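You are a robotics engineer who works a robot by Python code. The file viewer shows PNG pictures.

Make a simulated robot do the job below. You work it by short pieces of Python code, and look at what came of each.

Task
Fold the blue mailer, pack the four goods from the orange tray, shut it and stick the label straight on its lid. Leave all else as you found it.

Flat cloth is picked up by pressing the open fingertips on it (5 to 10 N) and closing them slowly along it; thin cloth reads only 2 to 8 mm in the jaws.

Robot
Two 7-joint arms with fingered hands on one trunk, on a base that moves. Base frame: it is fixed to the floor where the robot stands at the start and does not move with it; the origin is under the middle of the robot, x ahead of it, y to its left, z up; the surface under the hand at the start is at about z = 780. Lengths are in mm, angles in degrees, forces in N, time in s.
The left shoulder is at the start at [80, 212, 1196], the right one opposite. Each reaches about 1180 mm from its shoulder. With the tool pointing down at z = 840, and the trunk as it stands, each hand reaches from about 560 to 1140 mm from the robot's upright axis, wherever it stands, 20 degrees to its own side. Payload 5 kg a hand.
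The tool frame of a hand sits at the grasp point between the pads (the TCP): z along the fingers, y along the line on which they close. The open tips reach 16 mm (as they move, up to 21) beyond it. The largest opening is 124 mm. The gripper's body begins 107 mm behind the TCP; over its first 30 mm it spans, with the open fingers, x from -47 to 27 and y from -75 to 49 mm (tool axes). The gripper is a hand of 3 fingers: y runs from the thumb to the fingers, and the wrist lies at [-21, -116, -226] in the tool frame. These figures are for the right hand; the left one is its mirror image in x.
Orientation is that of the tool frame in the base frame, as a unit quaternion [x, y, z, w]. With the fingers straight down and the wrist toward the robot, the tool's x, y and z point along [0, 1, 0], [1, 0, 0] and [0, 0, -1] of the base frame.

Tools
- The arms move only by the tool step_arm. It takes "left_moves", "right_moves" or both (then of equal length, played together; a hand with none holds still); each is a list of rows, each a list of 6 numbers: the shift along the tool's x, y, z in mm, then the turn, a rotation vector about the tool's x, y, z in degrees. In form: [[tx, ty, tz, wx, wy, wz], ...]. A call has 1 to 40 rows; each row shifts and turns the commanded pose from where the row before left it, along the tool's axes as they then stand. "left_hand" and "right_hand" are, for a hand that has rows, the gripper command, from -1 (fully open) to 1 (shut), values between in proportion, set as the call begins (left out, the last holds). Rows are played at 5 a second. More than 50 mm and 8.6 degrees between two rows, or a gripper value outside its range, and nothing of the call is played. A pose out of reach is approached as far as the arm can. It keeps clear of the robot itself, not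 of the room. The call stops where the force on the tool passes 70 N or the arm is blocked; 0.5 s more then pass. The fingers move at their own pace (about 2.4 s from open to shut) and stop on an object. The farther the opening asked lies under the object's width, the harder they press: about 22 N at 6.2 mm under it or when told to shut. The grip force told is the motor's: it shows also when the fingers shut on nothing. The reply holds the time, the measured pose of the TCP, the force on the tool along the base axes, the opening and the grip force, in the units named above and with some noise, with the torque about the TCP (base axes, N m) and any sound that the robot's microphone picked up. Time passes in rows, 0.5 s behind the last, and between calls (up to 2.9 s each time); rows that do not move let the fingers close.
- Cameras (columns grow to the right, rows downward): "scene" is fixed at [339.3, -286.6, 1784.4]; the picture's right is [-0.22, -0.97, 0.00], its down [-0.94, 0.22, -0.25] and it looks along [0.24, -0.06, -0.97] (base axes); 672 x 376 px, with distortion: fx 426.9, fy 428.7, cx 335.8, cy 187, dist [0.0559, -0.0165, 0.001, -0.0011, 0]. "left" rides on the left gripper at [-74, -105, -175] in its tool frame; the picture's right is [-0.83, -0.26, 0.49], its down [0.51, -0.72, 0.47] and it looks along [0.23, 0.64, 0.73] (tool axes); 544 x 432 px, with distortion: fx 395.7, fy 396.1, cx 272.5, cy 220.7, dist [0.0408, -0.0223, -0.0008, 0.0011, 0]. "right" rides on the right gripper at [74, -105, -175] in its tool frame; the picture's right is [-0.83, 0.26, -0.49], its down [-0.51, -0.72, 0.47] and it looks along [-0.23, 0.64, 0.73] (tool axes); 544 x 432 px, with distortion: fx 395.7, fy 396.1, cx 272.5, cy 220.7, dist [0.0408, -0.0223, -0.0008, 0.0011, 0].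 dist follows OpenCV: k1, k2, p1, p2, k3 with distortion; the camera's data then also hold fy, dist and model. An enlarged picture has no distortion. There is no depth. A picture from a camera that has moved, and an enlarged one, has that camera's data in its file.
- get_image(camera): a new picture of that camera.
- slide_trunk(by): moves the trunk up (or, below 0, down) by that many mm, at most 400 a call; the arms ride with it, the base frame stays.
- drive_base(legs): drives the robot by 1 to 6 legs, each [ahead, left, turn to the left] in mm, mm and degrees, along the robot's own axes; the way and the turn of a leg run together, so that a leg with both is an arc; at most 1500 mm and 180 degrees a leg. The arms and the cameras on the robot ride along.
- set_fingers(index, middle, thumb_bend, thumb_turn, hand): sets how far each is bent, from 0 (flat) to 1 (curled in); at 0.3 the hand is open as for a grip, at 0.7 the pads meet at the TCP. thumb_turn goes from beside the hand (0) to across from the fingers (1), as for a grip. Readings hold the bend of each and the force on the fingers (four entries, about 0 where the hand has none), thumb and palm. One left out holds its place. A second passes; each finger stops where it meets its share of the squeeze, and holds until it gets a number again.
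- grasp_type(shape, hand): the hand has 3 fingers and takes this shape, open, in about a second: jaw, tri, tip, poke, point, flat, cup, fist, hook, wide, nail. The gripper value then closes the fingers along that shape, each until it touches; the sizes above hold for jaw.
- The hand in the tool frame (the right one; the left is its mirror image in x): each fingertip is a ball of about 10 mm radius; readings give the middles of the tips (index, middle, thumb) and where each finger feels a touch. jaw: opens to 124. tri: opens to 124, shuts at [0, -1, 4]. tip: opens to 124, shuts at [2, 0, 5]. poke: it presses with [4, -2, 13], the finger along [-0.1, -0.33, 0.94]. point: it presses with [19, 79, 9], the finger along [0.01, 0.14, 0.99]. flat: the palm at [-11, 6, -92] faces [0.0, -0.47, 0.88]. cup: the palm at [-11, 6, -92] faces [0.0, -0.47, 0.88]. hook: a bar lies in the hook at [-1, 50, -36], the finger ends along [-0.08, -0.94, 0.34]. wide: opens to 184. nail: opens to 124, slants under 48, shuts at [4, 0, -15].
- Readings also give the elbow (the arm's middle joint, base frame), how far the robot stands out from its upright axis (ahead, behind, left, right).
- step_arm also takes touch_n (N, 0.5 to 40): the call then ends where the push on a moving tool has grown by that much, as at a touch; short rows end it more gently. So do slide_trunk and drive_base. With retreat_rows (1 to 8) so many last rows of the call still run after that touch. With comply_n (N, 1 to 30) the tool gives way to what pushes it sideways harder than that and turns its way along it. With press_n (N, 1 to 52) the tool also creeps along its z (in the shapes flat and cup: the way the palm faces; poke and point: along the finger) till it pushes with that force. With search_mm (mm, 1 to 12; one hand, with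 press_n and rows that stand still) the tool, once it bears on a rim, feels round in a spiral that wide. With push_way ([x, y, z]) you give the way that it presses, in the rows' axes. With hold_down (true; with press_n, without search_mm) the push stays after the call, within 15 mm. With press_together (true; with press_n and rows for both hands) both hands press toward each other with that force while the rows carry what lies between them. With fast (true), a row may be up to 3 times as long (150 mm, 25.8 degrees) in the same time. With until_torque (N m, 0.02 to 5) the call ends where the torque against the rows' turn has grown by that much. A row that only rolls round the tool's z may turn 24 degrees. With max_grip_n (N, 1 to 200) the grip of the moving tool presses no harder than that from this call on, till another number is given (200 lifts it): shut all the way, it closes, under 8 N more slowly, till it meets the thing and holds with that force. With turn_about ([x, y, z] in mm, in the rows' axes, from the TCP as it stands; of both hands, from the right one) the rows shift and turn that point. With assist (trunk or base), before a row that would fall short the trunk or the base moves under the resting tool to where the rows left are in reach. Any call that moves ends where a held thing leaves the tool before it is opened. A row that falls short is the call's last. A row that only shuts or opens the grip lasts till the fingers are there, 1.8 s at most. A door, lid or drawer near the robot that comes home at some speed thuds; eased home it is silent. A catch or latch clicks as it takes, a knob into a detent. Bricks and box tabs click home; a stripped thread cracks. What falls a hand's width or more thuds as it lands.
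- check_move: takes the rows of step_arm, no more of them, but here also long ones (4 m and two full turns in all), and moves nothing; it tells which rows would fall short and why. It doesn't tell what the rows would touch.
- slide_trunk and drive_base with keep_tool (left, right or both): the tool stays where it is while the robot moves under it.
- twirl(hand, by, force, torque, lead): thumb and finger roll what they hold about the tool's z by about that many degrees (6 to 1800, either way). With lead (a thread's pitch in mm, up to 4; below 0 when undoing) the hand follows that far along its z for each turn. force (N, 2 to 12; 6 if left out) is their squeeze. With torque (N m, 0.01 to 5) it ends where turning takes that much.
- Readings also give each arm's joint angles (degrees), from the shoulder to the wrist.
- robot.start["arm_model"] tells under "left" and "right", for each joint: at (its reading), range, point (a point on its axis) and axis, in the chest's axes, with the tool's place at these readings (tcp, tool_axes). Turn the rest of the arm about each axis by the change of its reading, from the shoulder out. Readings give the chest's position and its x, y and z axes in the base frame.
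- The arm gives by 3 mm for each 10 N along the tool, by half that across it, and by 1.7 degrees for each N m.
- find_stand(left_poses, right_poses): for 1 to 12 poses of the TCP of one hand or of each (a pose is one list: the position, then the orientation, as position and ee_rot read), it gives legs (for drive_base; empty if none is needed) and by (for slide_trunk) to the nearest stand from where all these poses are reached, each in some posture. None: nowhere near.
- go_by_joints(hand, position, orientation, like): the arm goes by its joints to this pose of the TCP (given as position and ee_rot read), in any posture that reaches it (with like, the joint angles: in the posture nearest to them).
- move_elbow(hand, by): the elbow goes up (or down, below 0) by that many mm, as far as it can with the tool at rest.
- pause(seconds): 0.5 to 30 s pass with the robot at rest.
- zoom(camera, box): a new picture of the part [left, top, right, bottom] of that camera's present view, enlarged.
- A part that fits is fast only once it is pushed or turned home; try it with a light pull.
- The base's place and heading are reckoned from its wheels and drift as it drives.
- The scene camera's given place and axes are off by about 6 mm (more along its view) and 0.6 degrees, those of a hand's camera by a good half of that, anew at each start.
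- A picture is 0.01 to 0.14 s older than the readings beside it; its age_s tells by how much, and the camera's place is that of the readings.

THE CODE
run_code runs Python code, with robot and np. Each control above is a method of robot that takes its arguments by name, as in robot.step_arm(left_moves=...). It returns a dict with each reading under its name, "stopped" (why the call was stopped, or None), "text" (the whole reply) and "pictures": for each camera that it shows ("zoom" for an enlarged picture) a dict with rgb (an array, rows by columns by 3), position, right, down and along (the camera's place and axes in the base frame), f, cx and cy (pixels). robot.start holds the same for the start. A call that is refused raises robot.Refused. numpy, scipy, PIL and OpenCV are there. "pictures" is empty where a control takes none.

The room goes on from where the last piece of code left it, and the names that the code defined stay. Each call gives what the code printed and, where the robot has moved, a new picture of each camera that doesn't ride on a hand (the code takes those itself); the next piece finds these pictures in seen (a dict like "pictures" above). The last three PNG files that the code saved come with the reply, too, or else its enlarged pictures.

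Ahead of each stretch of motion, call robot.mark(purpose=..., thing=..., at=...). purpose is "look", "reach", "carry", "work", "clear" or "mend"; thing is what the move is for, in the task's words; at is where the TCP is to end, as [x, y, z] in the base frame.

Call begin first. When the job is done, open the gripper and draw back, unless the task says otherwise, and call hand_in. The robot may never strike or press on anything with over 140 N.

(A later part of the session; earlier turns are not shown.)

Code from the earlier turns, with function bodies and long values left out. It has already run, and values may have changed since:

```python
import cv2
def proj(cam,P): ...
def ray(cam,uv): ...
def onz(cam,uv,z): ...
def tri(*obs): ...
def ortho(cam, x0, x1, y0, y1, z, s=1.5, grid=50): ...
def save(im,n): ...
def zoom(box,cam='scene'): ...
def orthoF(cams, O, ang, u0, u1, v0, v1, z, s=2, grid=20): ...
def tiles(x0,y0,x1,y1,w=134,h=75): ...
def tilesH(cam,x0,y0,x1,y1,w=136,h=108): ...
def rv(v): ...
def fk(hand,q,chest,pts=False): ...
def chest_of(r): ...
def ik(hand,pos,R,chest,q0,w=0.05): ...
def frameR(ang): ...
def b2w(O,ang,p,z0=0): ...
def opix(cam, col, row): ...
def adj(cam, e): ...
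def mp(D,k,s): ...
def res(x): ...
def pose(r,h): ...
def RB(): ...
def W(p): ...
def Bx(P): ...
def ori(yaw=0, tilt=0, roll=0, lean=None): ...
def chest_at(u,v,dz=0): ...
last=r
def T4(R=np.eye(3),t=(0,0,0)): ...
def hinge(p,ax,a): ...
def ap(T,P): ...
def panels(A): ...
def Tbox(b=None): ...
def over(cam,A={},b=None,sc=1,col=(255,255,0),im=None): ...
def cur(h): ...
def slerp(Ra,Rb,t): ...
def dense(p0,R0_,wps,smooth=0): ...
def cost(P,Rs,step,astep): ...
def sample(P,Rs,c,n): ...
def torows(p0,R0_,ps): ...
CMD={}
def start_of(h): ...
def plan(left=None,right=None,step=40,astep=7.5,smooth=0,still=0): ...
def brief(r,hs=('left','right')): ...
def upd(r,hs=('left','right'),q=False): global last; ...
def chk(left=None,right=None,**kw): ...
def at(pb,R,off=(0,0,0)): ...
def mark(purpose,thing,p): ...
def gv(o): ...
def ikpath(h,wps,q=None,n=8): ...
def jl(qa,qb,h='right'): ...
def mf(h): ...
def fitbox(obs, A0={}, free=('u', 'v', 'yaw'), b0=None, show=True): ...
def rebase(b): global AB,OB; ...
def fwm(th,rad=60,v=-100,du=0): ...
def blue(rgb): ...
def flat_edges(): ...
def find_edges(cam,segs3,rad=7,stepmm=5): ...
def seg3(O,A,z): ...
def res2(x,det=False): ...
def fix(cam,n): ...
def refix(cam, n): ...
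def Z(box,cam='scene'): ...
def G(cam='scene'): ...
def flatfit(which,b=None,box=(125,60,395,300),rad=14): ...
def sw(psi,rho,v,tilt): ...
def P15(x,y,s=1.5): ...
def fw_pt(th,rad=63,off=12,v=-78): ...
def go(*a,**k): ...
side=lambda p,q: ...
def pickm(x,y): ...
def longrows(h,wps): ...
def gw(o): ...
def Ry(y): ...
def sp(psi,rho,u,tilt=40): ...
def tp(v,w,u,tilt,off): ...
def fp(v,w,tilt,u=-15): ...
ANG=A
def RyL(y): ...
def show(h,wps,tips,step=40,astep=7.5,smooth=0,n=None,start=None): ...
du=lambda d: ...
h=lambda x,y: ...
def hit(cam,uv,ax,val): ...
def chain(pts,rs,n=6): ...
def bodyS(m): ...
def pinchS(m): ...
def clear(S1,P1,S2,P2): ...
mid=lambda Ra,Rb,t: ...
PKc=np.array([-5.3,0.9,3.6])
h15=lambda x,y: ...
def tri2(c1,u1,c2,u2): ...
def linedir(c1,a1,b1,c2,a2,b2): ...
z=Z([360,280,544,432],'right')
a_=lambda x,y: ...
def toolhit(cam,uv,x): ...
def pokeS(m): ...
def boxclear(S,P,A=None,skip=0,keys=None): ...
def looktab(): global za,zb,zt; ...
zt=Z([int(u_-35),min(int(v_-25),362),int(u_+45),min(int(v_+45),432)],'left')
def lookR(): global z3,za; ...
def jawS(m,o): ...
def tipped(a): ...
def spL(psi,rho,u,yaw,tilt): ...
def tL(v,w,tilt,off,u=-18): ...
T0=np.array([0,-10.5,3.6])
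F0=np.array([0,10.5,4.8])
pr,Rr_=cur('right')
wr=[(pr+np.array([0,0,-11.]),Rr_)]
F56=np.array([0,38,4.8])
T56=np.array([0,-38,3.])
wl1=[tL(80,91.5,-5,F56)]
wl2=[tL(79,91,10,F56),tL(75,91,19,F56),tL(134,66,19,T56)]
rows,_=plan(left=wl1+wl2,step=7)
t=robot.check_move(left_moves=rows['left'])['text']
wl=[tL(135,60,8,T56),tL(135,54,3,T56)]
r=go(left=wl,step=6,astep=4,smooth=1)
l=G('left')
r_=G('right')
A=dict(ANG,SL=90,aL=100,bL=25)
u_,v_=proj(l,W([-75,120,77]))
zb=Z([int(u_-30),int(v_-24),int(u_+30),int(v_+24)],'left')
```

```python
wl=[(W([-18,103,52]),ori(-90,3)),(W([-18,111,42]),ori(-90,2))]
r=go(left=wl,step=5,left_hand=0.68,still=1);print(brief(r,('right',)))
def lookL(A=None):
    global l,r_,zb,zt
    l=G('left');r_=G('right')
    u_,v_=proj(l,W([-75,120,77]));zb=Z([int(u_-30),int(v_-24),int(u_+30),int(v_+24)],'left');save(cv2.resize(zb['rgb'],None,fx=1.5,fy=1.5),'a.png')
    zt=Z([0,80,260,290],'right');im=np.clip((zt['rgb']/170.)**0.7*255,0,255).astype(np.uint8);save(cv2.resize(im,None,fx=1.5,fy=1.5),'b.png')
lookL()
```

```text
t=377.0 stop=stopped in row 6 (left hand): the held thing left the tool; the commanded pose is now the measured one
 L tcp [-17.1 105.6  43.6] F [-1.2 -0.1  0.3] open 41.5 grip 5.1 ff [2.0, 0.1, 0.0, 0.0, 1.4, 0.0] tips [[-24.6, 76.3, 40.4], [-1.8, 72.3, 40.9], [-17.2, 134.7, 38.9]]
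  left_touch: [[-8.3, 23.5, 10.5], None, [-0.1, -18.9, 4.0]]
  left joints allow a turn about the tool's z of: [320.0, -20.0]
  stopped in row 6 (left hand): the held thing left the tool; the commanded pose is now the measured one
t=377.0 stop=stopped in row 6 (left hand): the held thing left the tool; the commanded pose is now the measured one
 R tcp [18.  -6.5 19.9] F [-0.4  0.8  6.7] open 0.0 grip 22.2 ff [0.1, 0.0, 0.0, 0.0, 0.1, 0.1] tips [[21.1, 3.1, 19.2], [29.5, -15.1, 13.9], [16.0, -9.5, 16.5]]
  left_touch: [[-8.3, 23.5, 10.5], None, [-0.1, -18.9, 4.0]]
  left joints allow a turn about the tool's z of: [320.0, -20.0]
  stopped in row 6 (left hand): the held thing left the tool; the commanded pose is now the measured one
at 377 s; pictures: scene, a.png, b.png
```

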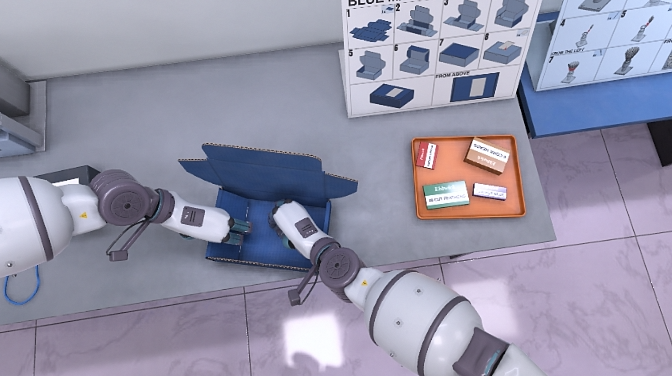

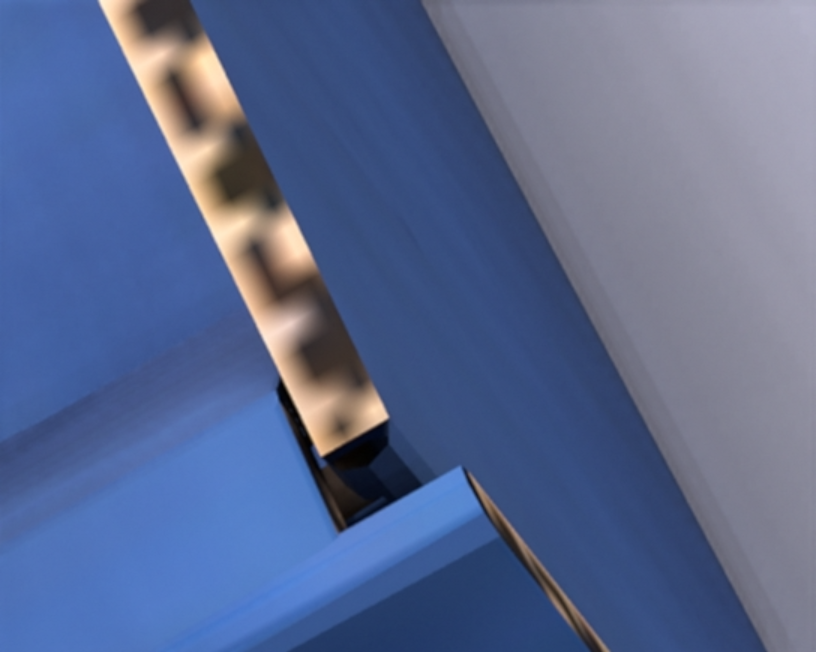

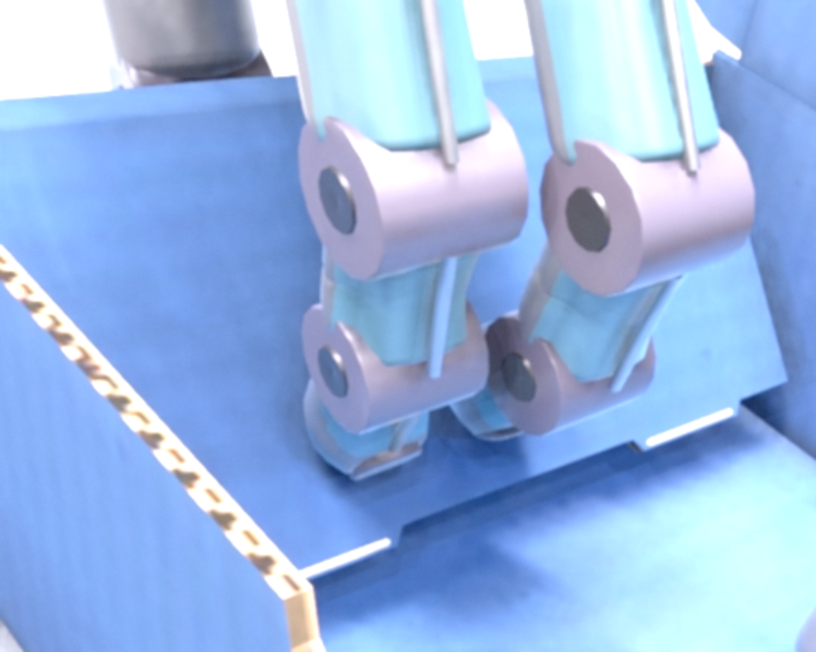

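```python
CMD.pop('right',None);CMD.pop('left',None)
pr,Rr_=cur('right');wr=[(pr+np.array([0,0,-9.]),Rr_)]
r=go(right=wr,step=5,q=True)
wl=[(W([-18,111,29]),ori(-90,2)),(W([-18,119,30]),ori(-90,2))]
r=go(left=wl,step=5,left_hand=1.0,still=5);print(brief(r,('right',)));lookL()
```

```text
!! right off by [-0.8  0.7  8.8], 0.6 deg
  !! left off by [-1.4 -5.4 10.4], 0.8 deg
t=380.6 stop=None
 L tcp [-19.4 113.6  40.4] F [-0.2 -3.7 21.2] open 24.2 grip 22.2 ff [18.8, 5.9, 0.1, 0.1, 18.2, 0.0] tips [[-27.4, 93.2, 36.9], [-4.8, 92.6, 38.3], [-19.7, 130.2, 36.6]]
  left_mean force: [-0.56, -2.9, 21.37]
  left_touch: [[-7.9, 14.2, 5.4], [16.0, 14.5, 4.8], [0.2, -8.8, 1.7]]
  right_mean force: [2.23, -0.98, 19.61]
  right_touch: [None, [-16.8, -1.1, 7.6], None]
  left joints allow a turn about the tool's z of: [320.0, -20.0]
t=380.6 stop=None
 R tcp [16.  -7.8 18.9] F [ 2.2 -0.6 18.7] open 0.0 grip 22.4 ff [0.0, 28.6, 0.0, 0.0, 0.0, 0.0] tips [[19.2, 1.8, 18.2], [27.4, -16.7, 14.9], [14.0, -10.8, 15.5]]
  left_mean force: [-0.56, -2.9, 21.37]
  left_touch: [[-7.9, 14.2, 5.4], [16.0, 14.5, 4.8], [0.2, -8.8, 1.7]]
  right_mean force: [2.23, -0.98, 19.61]
  right_touch: [None, [-16.8, -1.1, 7.6], None]
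  left joints allow a turn about the tool's z of: [320.0, -20.0]
at 381 s; pictures: scene, a.png, b.png
```

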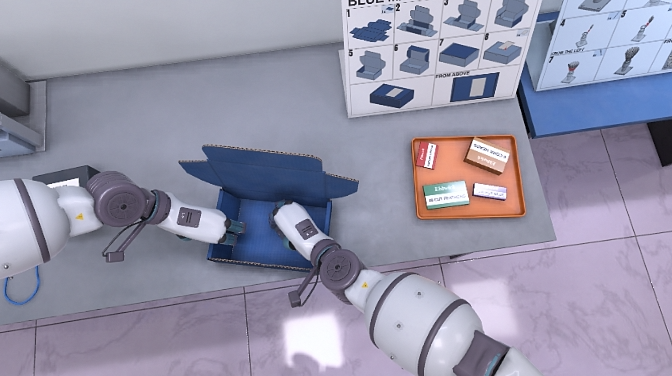

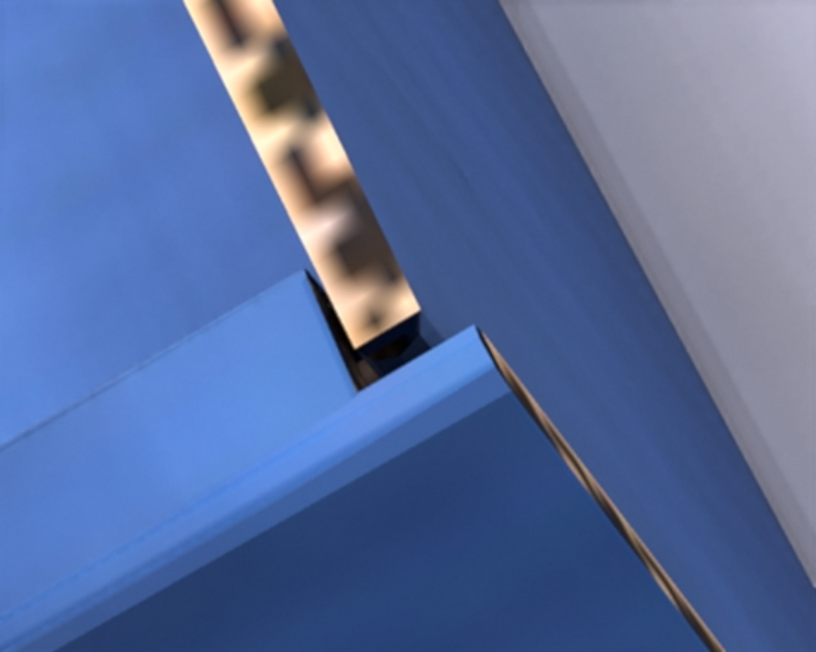

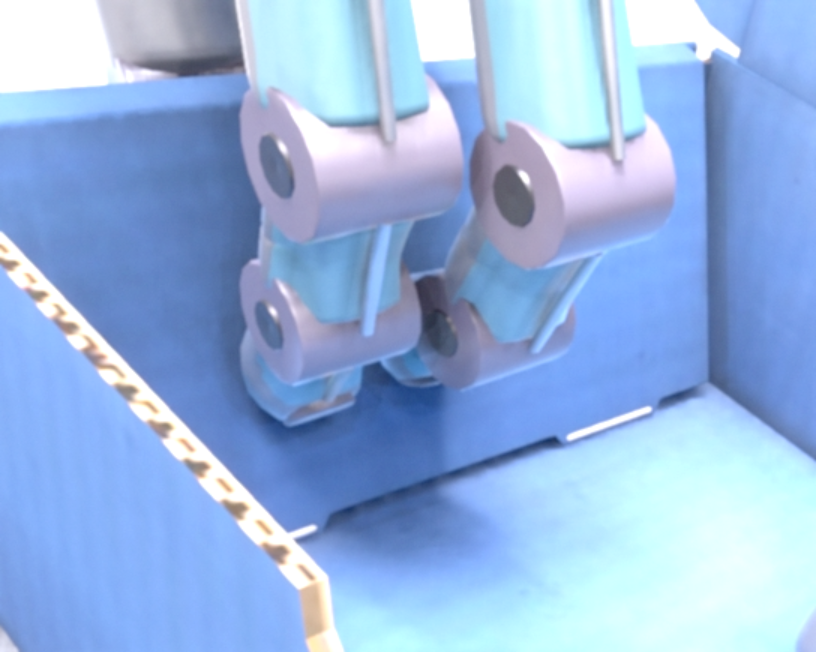

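```python
wl=[(W([-19,116,42]),ori(-90,6)),(W([-19,118,43]),ori(-90,16))]
r=go(left=wl,step=4,astep=3,still=3);print(brief(r,('right',)));lookL()
```

```text
!! left off by [-2.  -0.6 -0.6], 0.4 deg
t=382.7 stop=None
 L tcp [-21.  117.4  42.4] F [2.3 2.3 0.3] open 19.1 grip 21.9 ff [10.5, 2.6, 0.0, 0.0, 16.3, 0.1] tips [[-29.5, 100.8, 43.4], [-6.0, 99.3, 44.3], [-20.9, 130.7, 36.7]]
  left_mean force: [2.9, 1.46, -0.21]
  left_touch: [[-8.8, 9.3, 3.4], [14.3, 9.8, 1.8], [0.2, -5.4, 3.9]]
  right_mean force: [-1.31, -1.35, 21.86]
  right_touch: [None, [-17.3, -1.3, 7.0], None]
  left joints allow a turn about the tool's z of: [350.0, -40.0]
t=382.7 stop=None
 R tcp [16.4 -7.5 18.7] F [-0.2 -1.  22. ] open 0.0 grip 22.0 ff [0.0, 29.7, 0.1, 0.1, 0.0, 0.0] tips [[19.6, 2.1, 18.0], [27.7, -16.3, 14.6], [14.4, -10.4, 15.3]]
  left_mean force: [2.9, 1.46, -0.21]
  left_touch: [[-8.8, 9.3, 3.4], [14.3, 9.8, 1.8], [0.2, -5.4, 3.9]]
  right_mean force: [-1.31, -1.35, 21.86]
  right_touch: [None, [-17.3, -1.3, 7.0], None]
  left joints allow a turn about the tool's z of: [350.0, -40.0]
at 383 s; pictures: scene, a.png, b.png
```

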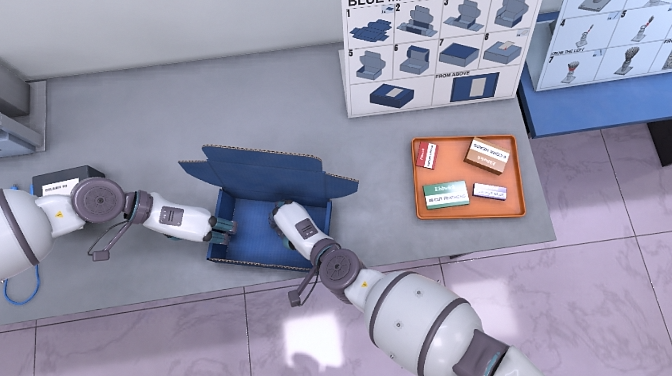

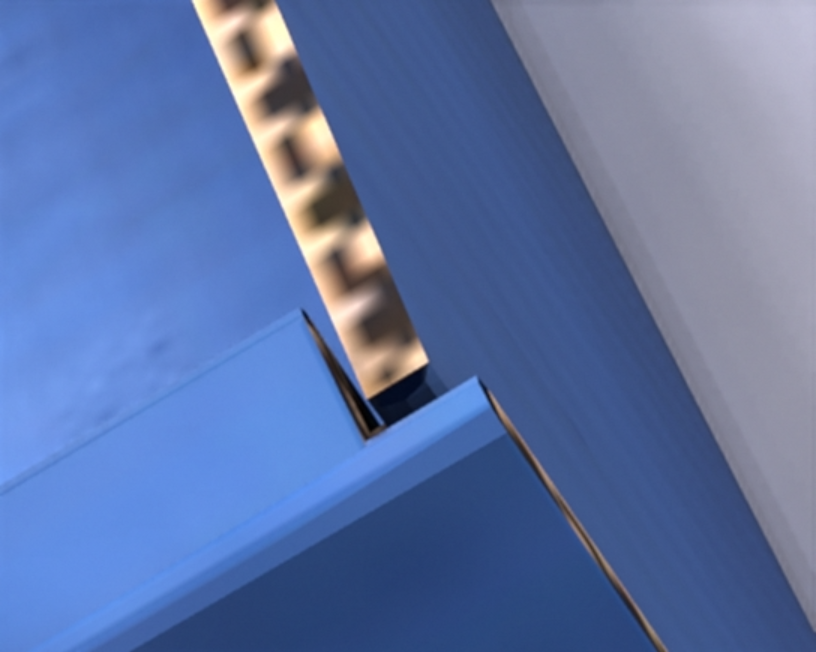

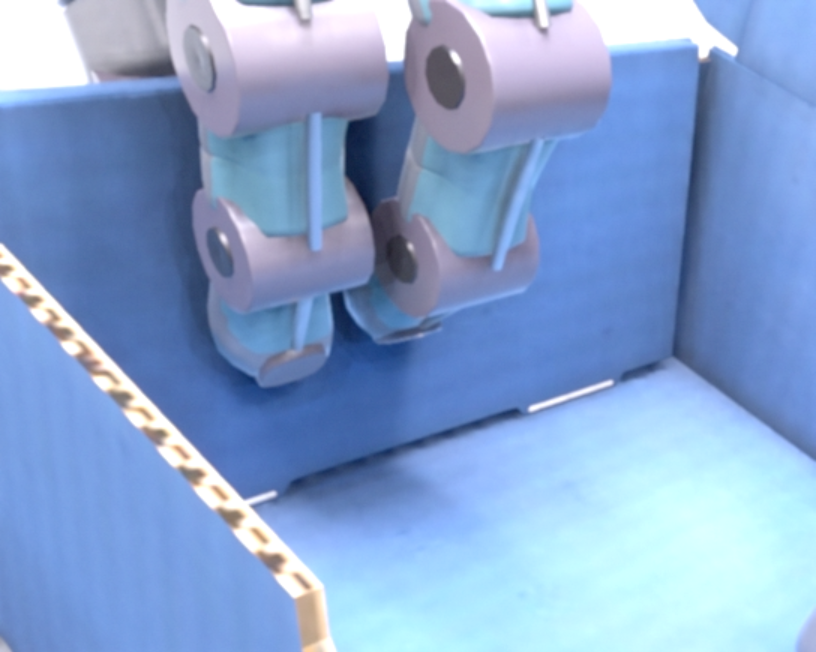

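```python
wl=[(W([-19,116,42]),ori(-90,12)),(W([-19,115,20]),ori(-90,-4))]
r=go(left=wl,step=8,astep=5,left_hand=0.64)
wl=[(W([-19,116,20]),ori(-90,-4)),(W([-19,118,21]),ori(-90,8))]
r=go(left=[wl[0]],step=0.5,left_hand=1.0,q=True)
r=go(left=[wl[1]],step=4,astep=3,still=3);print(brief(r,('right',)));lookL()
```

```text
!! left off by [-2.  -2.3  1.7], 0.4 deg
t=384.3 stop=None
 L tcp [-21.  112.7  21.7] F [ 0.7 -0.6  0.5] open 33.2 grip 0.1 ff [0.0, 0.0, 0.1, 0.0, 0.0, 0.1] tips [[-29.7, 86.6, 14.9], [-6.0, 87.2, 14.3], [-21.2, 141.1, 20.3]]
  right_touch: [None, [-16.8, -1.4, 7.4], None]
  left joints allow a turn about the tool's z of: [320.0, -20.0]
  !! left off by [-1.9 -0.8 -0.9], 0.4 deg
t=389.4 stop=None
 L tcp [-20.9 117.2  20.1] F [-2.6 -0.2  0.6] open 10.8 grip 21.9 ff [10.0, 7.9, 0.0, 0.1, 17.6, 0.0] tips [[-28.7, 104.6, 18.5], [-5.7, 104.2, 18.2], [-21.0, 129.1, 16.3]]
  left_mean force: [-2.96, 0.7, 0.05]
  left_touch: [[-7.9, 6.4, 2.5], [14.9, 5.4, 1.8], [1.0, -3.8, 2.4]]
  right_mean force: [0.84, -1.28, 21.25]
  right_touch: [None, [-17.0, -1.4, 6.9], None]
  left joints allow a turn about the tool's z of: [320.0, -30.0]
t=389.4 stop=None
 R tcp [18.  -6.9 19.4] F [ 0.4 -0.1 21.1] open 0.0 grip 21.8 ff [0.1, 29.6, 0.0, 0.0, 0.0, 0.0] tips [[21.1, 2.7, 18.6], [29.3, -15.8, 15.2], [15.9, -9.9, 15.9]]
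  left_mean force: [-2.96, 0.7, 0.05]
  left_touch: [[-7.9, 6.4, 2.5], [14.9, 5.4, 1.8], [1.0, -3.8, 2.4]]
  right_mean force: [0.84, -1.28, 21.25]
  right_touch: [None, [-17.0, -1.4, 6.9], None]
  left joints allow a turn about the tool's z of: [320.0, -30.0]
at 389 s; pictures: scene, a.png, b.png
```

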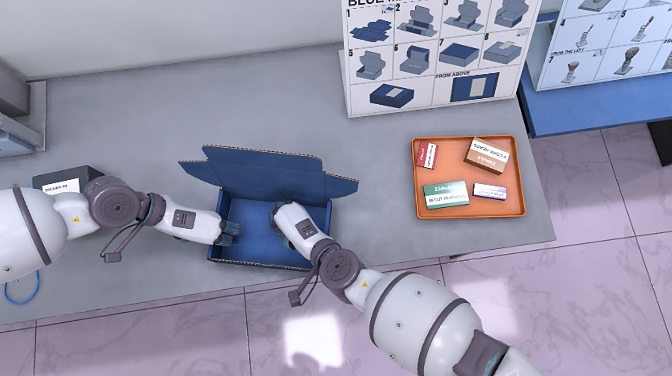

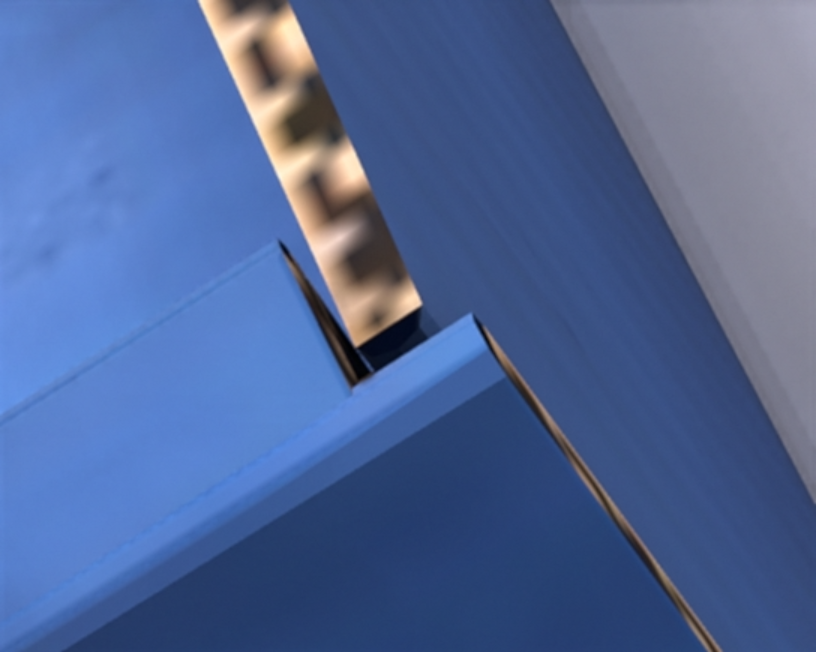

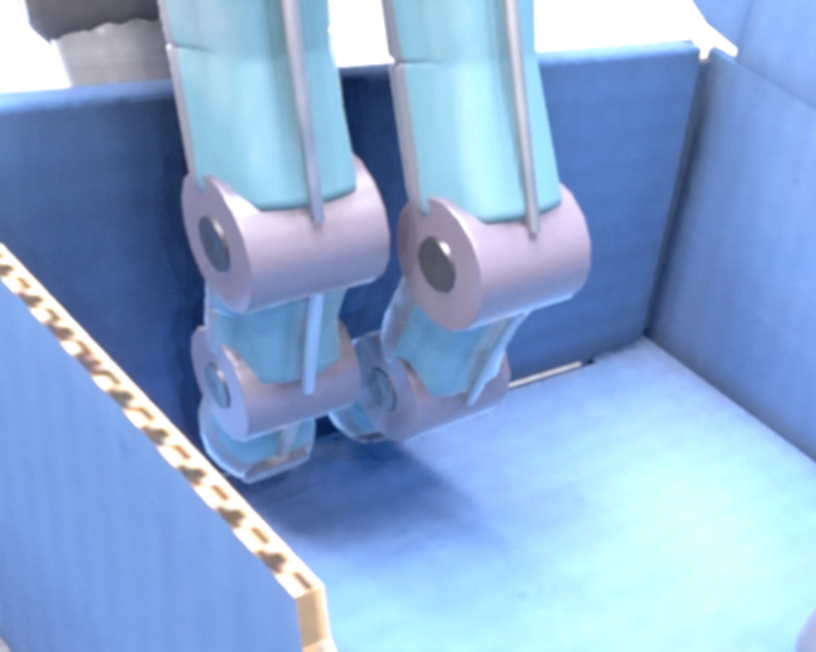

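```python
zt=Z([155,180,205,220],'right');im=np.clip((zt['rgb']/170.)**0.7*255,0,255).astype(np.uint8);save(cv2.resize(im,None,fx=1.5,fy=1.5),'a.png');print(Bx(zt['position']).round(0))
```

```text
[-121.  -78.  165.]
at 389 s; pictures: a.png
```

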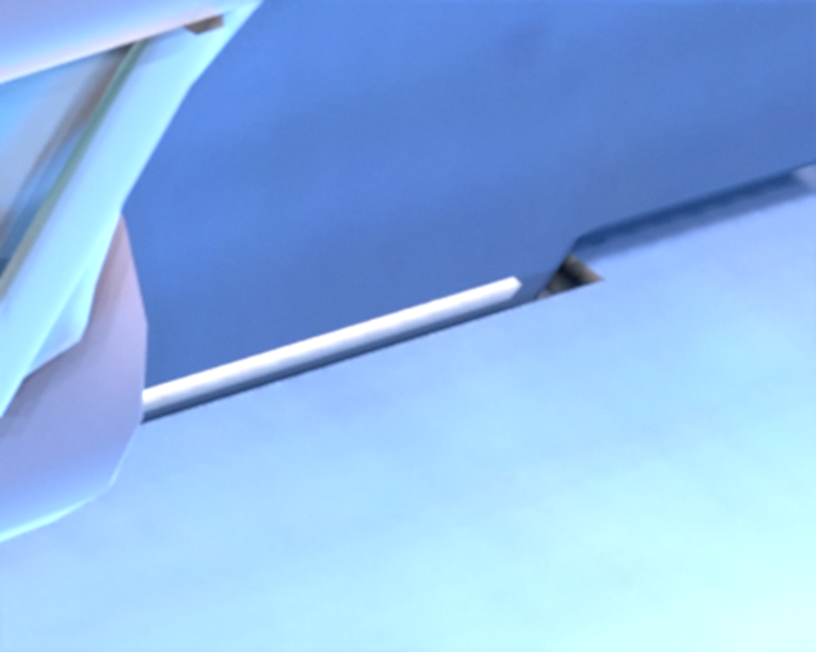

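```python
w_a=[(W([-19,116.5,30]),ori(-90,8)),(W([-19,117,92]),ori(-90,10)),tL(108,101,12,F0,-19)]
w_b=[tL(108,92,12,F0,-19),tL(108,80,17,F0,-19),tL(108.5,60,20,F0,-19)]
rows,_=plan(left=w_a+w_b,step=15);t=robot.check_move(left_moves=rows['left'])['text'];print(len(rows['left']),t[:100])
mark('reach','top of the left inner wall',w_a[-1][0])
r=go(left=w_a,step=16,left_hand=0.68,smooth=1)
zt=Z([0,80,260,290],'right');im=np.clip((zt['rgb']/170.)**0.7*255,0,255).astype(np.uint8);save(cv2.resize(im,None,fx=1.5,fy=1.5),'b.png')
l=G('left');save(over(l,dict(ANG,SL=90,aL=75,bL=105),sc=1.5),'a.png')
```

```text
9 every row is in reach
left fingertips at the last pose, as now bent (base frame): [[522.0, -53.0, 84
t=391.3 stop=None
 L tcp [-19.6 118.2 102.6] F [ 1.  -0.8 -0.8] open 28.5 grip 0.1 ff [0.0, 0.0, 0.0, 0.1, 0.0, 0.1] tips [[-28.7, 93.4, 102.9], [-3.7, 93.5, 102.7], [-18.4, 143.5, 92.6]]
  right_touch: [None, [-16.9, -0.6, 7.0], None]
  left joints allow a turn about the tool's z of: [310.0, -30.0]
  heard: click, click
at 391 s; pictures: scene, b.png, a.png
```

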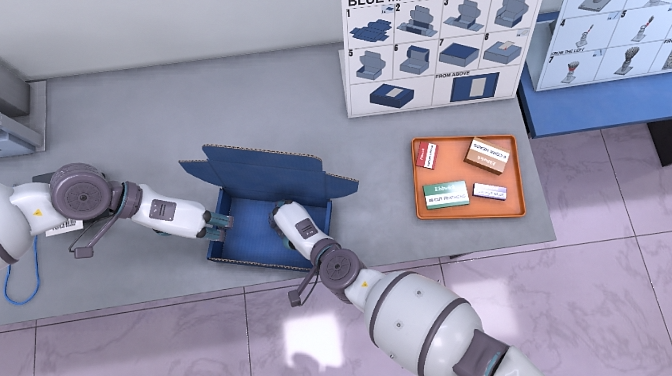

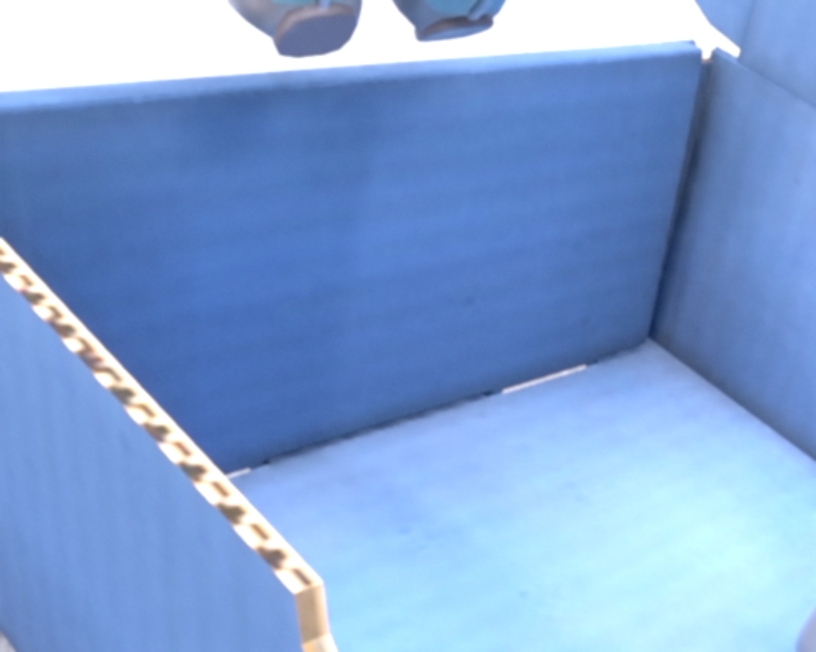

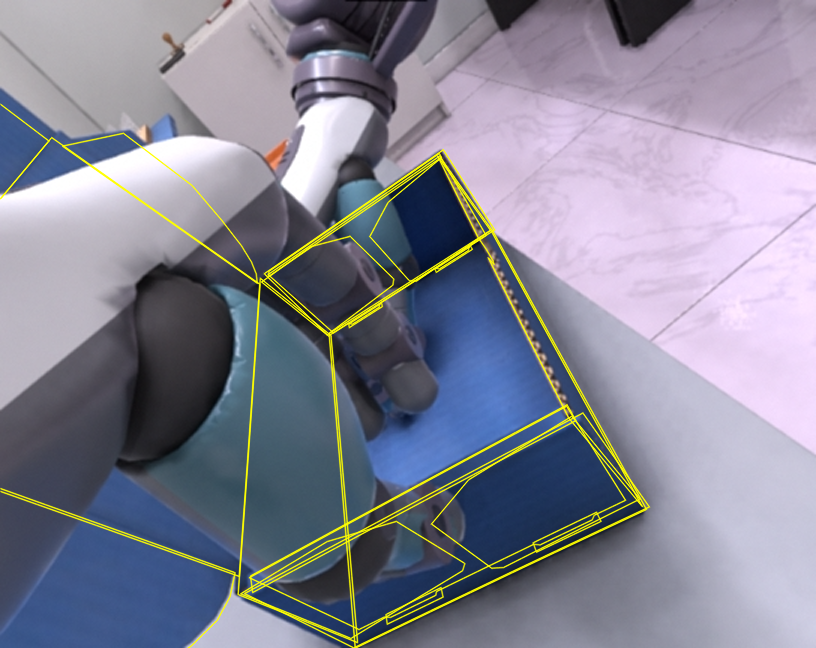

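```python
print(F0,T0,PKc)
s=G('scene');r_=G('right');l_=G('left')
from PIL import Image
Image.fromarray(cv2.resize(s['rgb'],None,fx=2,fy=2,interpolation=cv2.INTER_CUBIC)).save('s.png')
Image.fromarray(cv2.resize(r_['rgb'],None,fx=1.5,fy=1.5,interpolation=cv2.INTER_CUBIC)).save('r.png')
Image.fromarray(cv2.resize(l_['rgb'],None,fx=1.5,fy=1.5,interpolation=cv2.INTER_CUBIC)).save('l.png')
print(brief(last))
```

```text
[ 0.  10.5  4.8] [  0.  -10.5   3.6] [-5.3  0.9  3.6]
t=391.3 stop=None
 L tcp [-19.6 118.2 102.6] F [ 1.  -0.8 -0.8] open 28.5 grip 0.1 ff [0.0, 0.0, 0.0, 0.1, 0.0, 0.1] tips [[-28.7, 93.4, 102.9], [-3.7, 93.5, 102.7], [-18.4, 143.5, 92.6]]
 R tcp [18.2 -6.8 19.4] F [ 1.4 -0.7 21.6] open 0.0 grip 22.3 ff [0.0, 29.6, 0.0, 0.0, 0.0, 0.0] tips [[21.4, 2.8, 18.6], [29.5, -15.7, 15.2], [16.2, -9.8, 15.9]]
  right_touch: [None, [-16.9, -0.6, 7.0], None]
  left joints allow a turn about the tool's z of: [310.0, -30.0]
  heard: click, click
at 391 s; pictures: s.png, r.png, l.png
```

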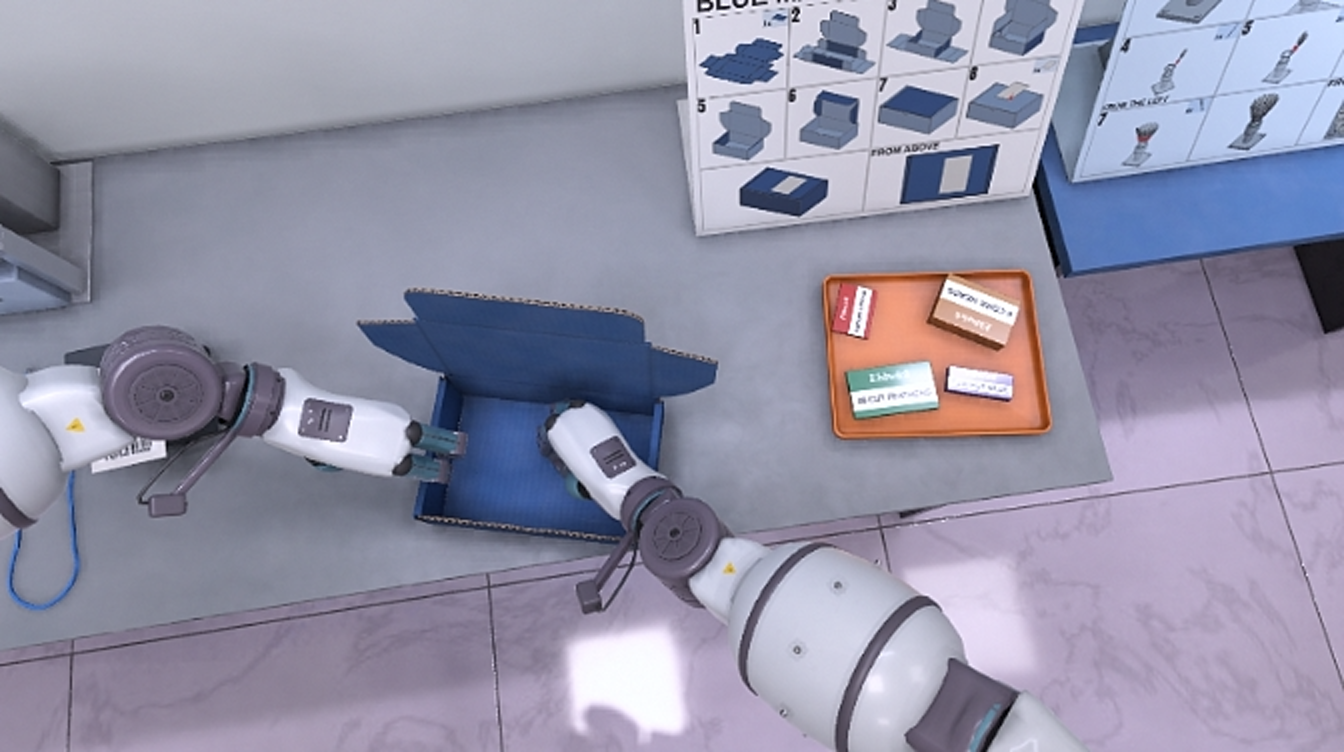

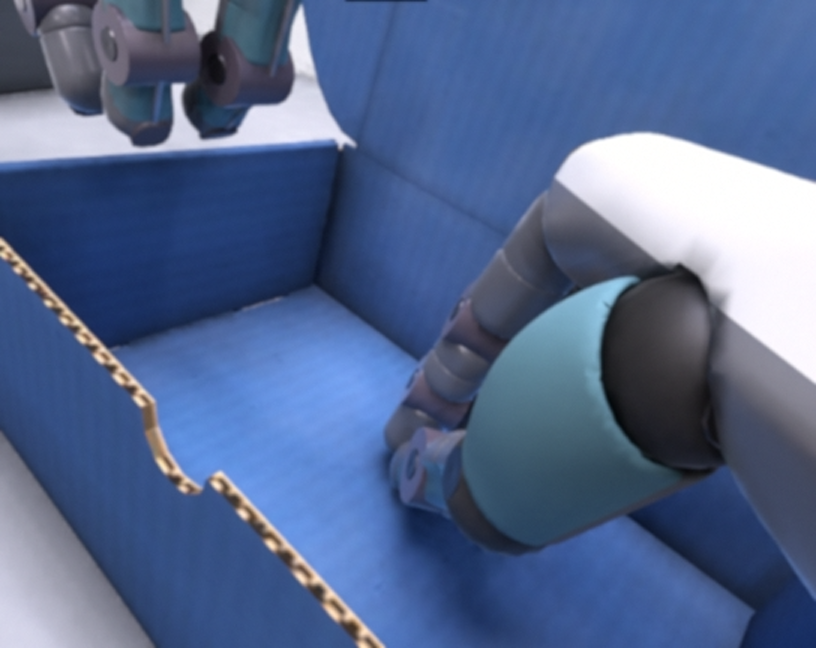

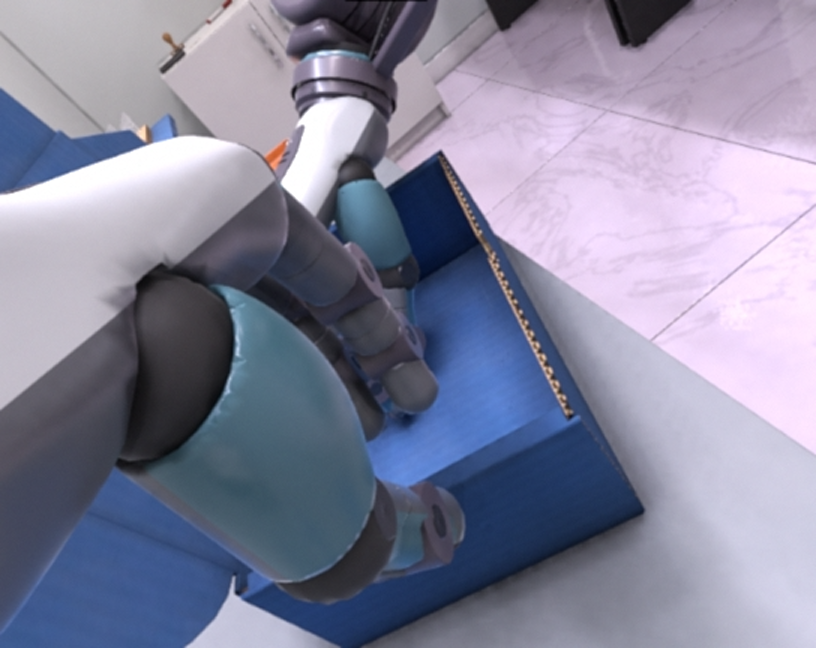

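```python
ANG.update(SL=90,aL=90,bL=90,eBL=90,F=91)
save(over(r_,ANG,sc=1.5),'r.png');save(over(l_,ANG,sc=1.5),'l.png')
print(hit(l_,h15([577,418]),2,77.5),hit(l_,h15([643,514]),2,0),hit(l_,h15([520,420]),2,77.5),hit(l_,h15([420,485]),2,77.5),hit(l_,h15([400,470]),2,77.5))
print(hit(r_,h15([338,143]),2,77.5),hit(r_,h15([0,165]),2,77.5),hit(r_,h15([316,285]),2,2.5))
z=Z([0,80,260,290],'right');save(z['rgb'],'z.png')
```

```text
Traceback (most recent call last):
  File "code173", line 3, in <module>
    print(hit(l_,h15([577,418]),2,77.5),hit(l_,h15([643,514]),2,0),hit(l_,h15([520,420]),2,77.5),hit(l_,h15([420,485]),2,77.5),hit(l_,h15([400,470]),2,77.5))
                 ~~~^^^^^^^^^^^
TypeError: <lambda>() missing 1 required positional argument: 'y'
at 391 s; pictures: r.png, l.png
```

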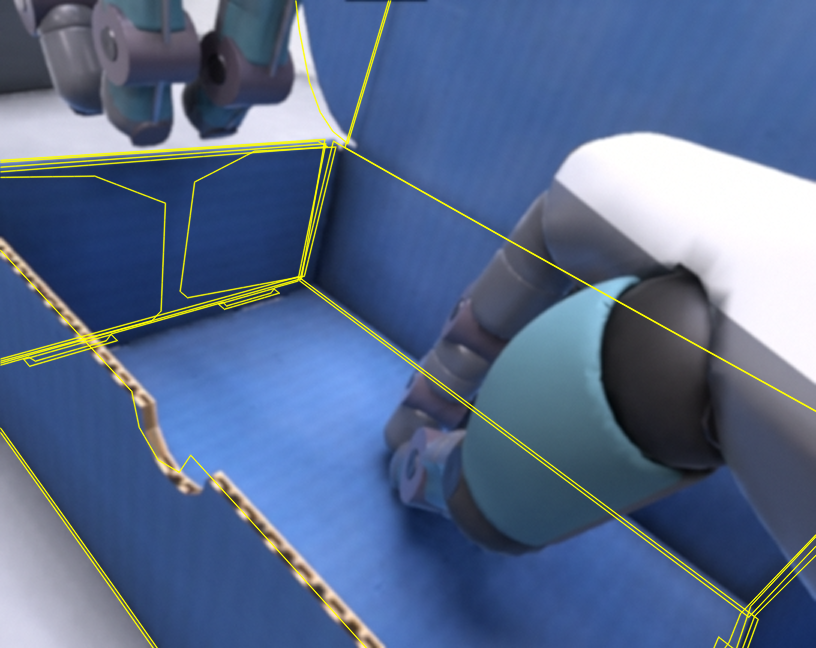

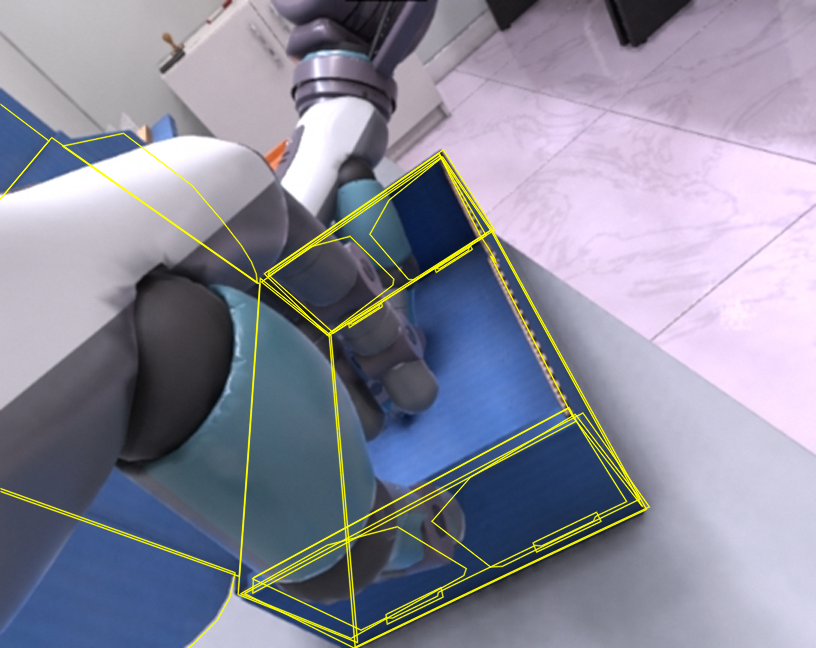

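```python
chk(left=w_b,step=4,astep=4)
mark('work','blue mailer: press the left wall top home',w_b[-1][0])
r=go(left=w_b,step=4,astep=4,still=2,left_hand=1.0)
print(brief(r,('right',)))
z=Z([0,80,260,290],'right');save(z['rgb'],'z.png')
l_=G('left');save(cv2.resize(l_['rgb'],None,fx=1.5,fy=1.5,interpolation=cv2.INTER_CUBIC),'l.png')
```

```text
every row is in reach
left fingertips at the last pose, as now bent (base frame): [[518.0, -64.0, 846.0], [541.0, -72.0, 846.0], [542.0, -22.0, 830.0]]
  !! left off by [0.9 0.7 8.2], 0.5 deg
t=394.3 stop=None
 L tcp [-18.1 120.7  69.1] F [-0.3  0.8 16.9] open 3.8 grip 14.7 ff [10.1, 7.1, 0.0, 0.0, 18.9, 0.0] tips [[-26.0, 106.0, 67.2], [-2.1, 105.5, 67.8], [-18.9, 129.2, 62.9]]
  left_mean force: [0.32, 1.77, 16.49]
  left_touch: [[-7.7, 6.5, 3.5], [16.3, 6.7, 3.3], [-0.3, -3.9, 6.0]]
  right_mean force: [2.04, -1.76, 19.85]
  right_touch: [None, [-17.7, -1.0, 7.5], None]
  left joints allow a turn about the tool's z of: [360.0, -50.0]
t=394.3 stop=None
 R tcp [17.7 -7.1 19.4] F [ 2.9 -0.8 18.9] open 0.0 grip 22.0 ff [0.1, 27.9, 0.1, 0.0, 0.0, 0.1] tips [[20.8, 2.5, 18.7], [29.0, -16.0, 15.4], [15.7, -10.1, 16.0]]
  left_mean force: [0.32, 1.77, 16.49]
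  left_touch: [[-7.7, 6.5, 3.5], [16.3, 6.7, 3.3], [-0.3, -3.9, 6.0]]
  right_mean force: [2.04, -1.76, 19.85]
  right_touch: [None, [-17.7, -1.0, 7.5], None]
  left joints allow a turn about the tool's z of: [360.0, -50.0]
at 394 s; pictures: scene, z.png, l.png
```

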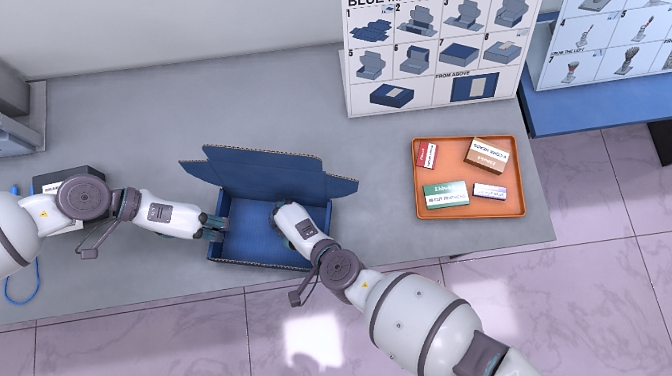

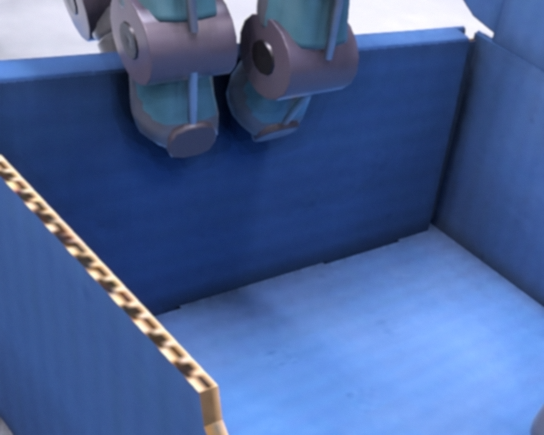

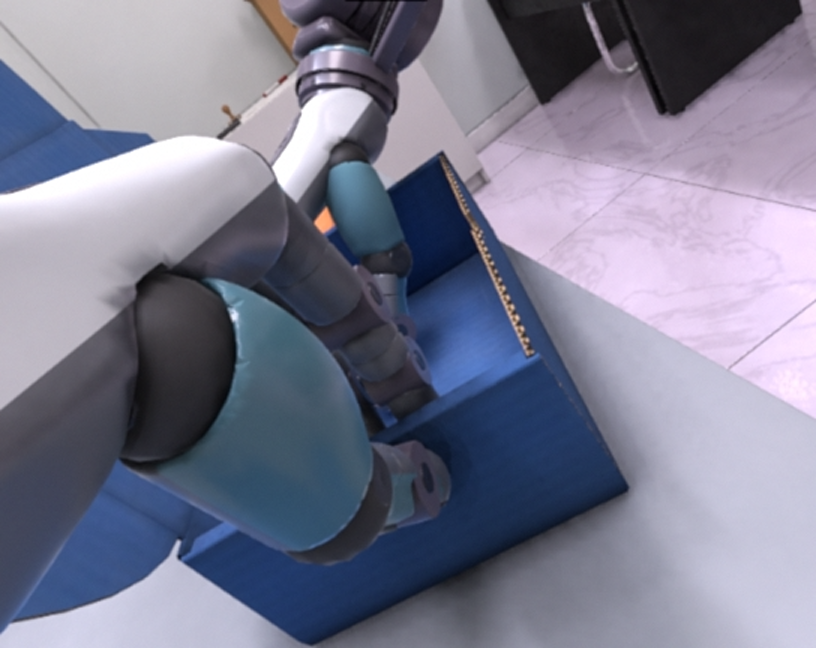

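```python
zg=Z([405,128,535,226]);save(cv2.resize(zg['rgb'],None,fx=2,fy=2,interpolation=cv2.INTER_CUBIC),'zg.png');print(zg['rgb'].shape)
zs=Z([420,50,532,113]);save(cv2.resize(zs['rgb'],None,fx=2,fy=2,interpolation=cv2.INTER_CUBIC),'zs.png')
zs2=Z([340,0,540,112]);save(cv2.resize(zs2['rgb'],None,fx=2,fy=2,interpolation=cv2.INTER_CUBIC),'zs2.png')
```

```text
(378, 672, 3)
at 394 s; pictures: zg.png, zs.png, zs2.png
```

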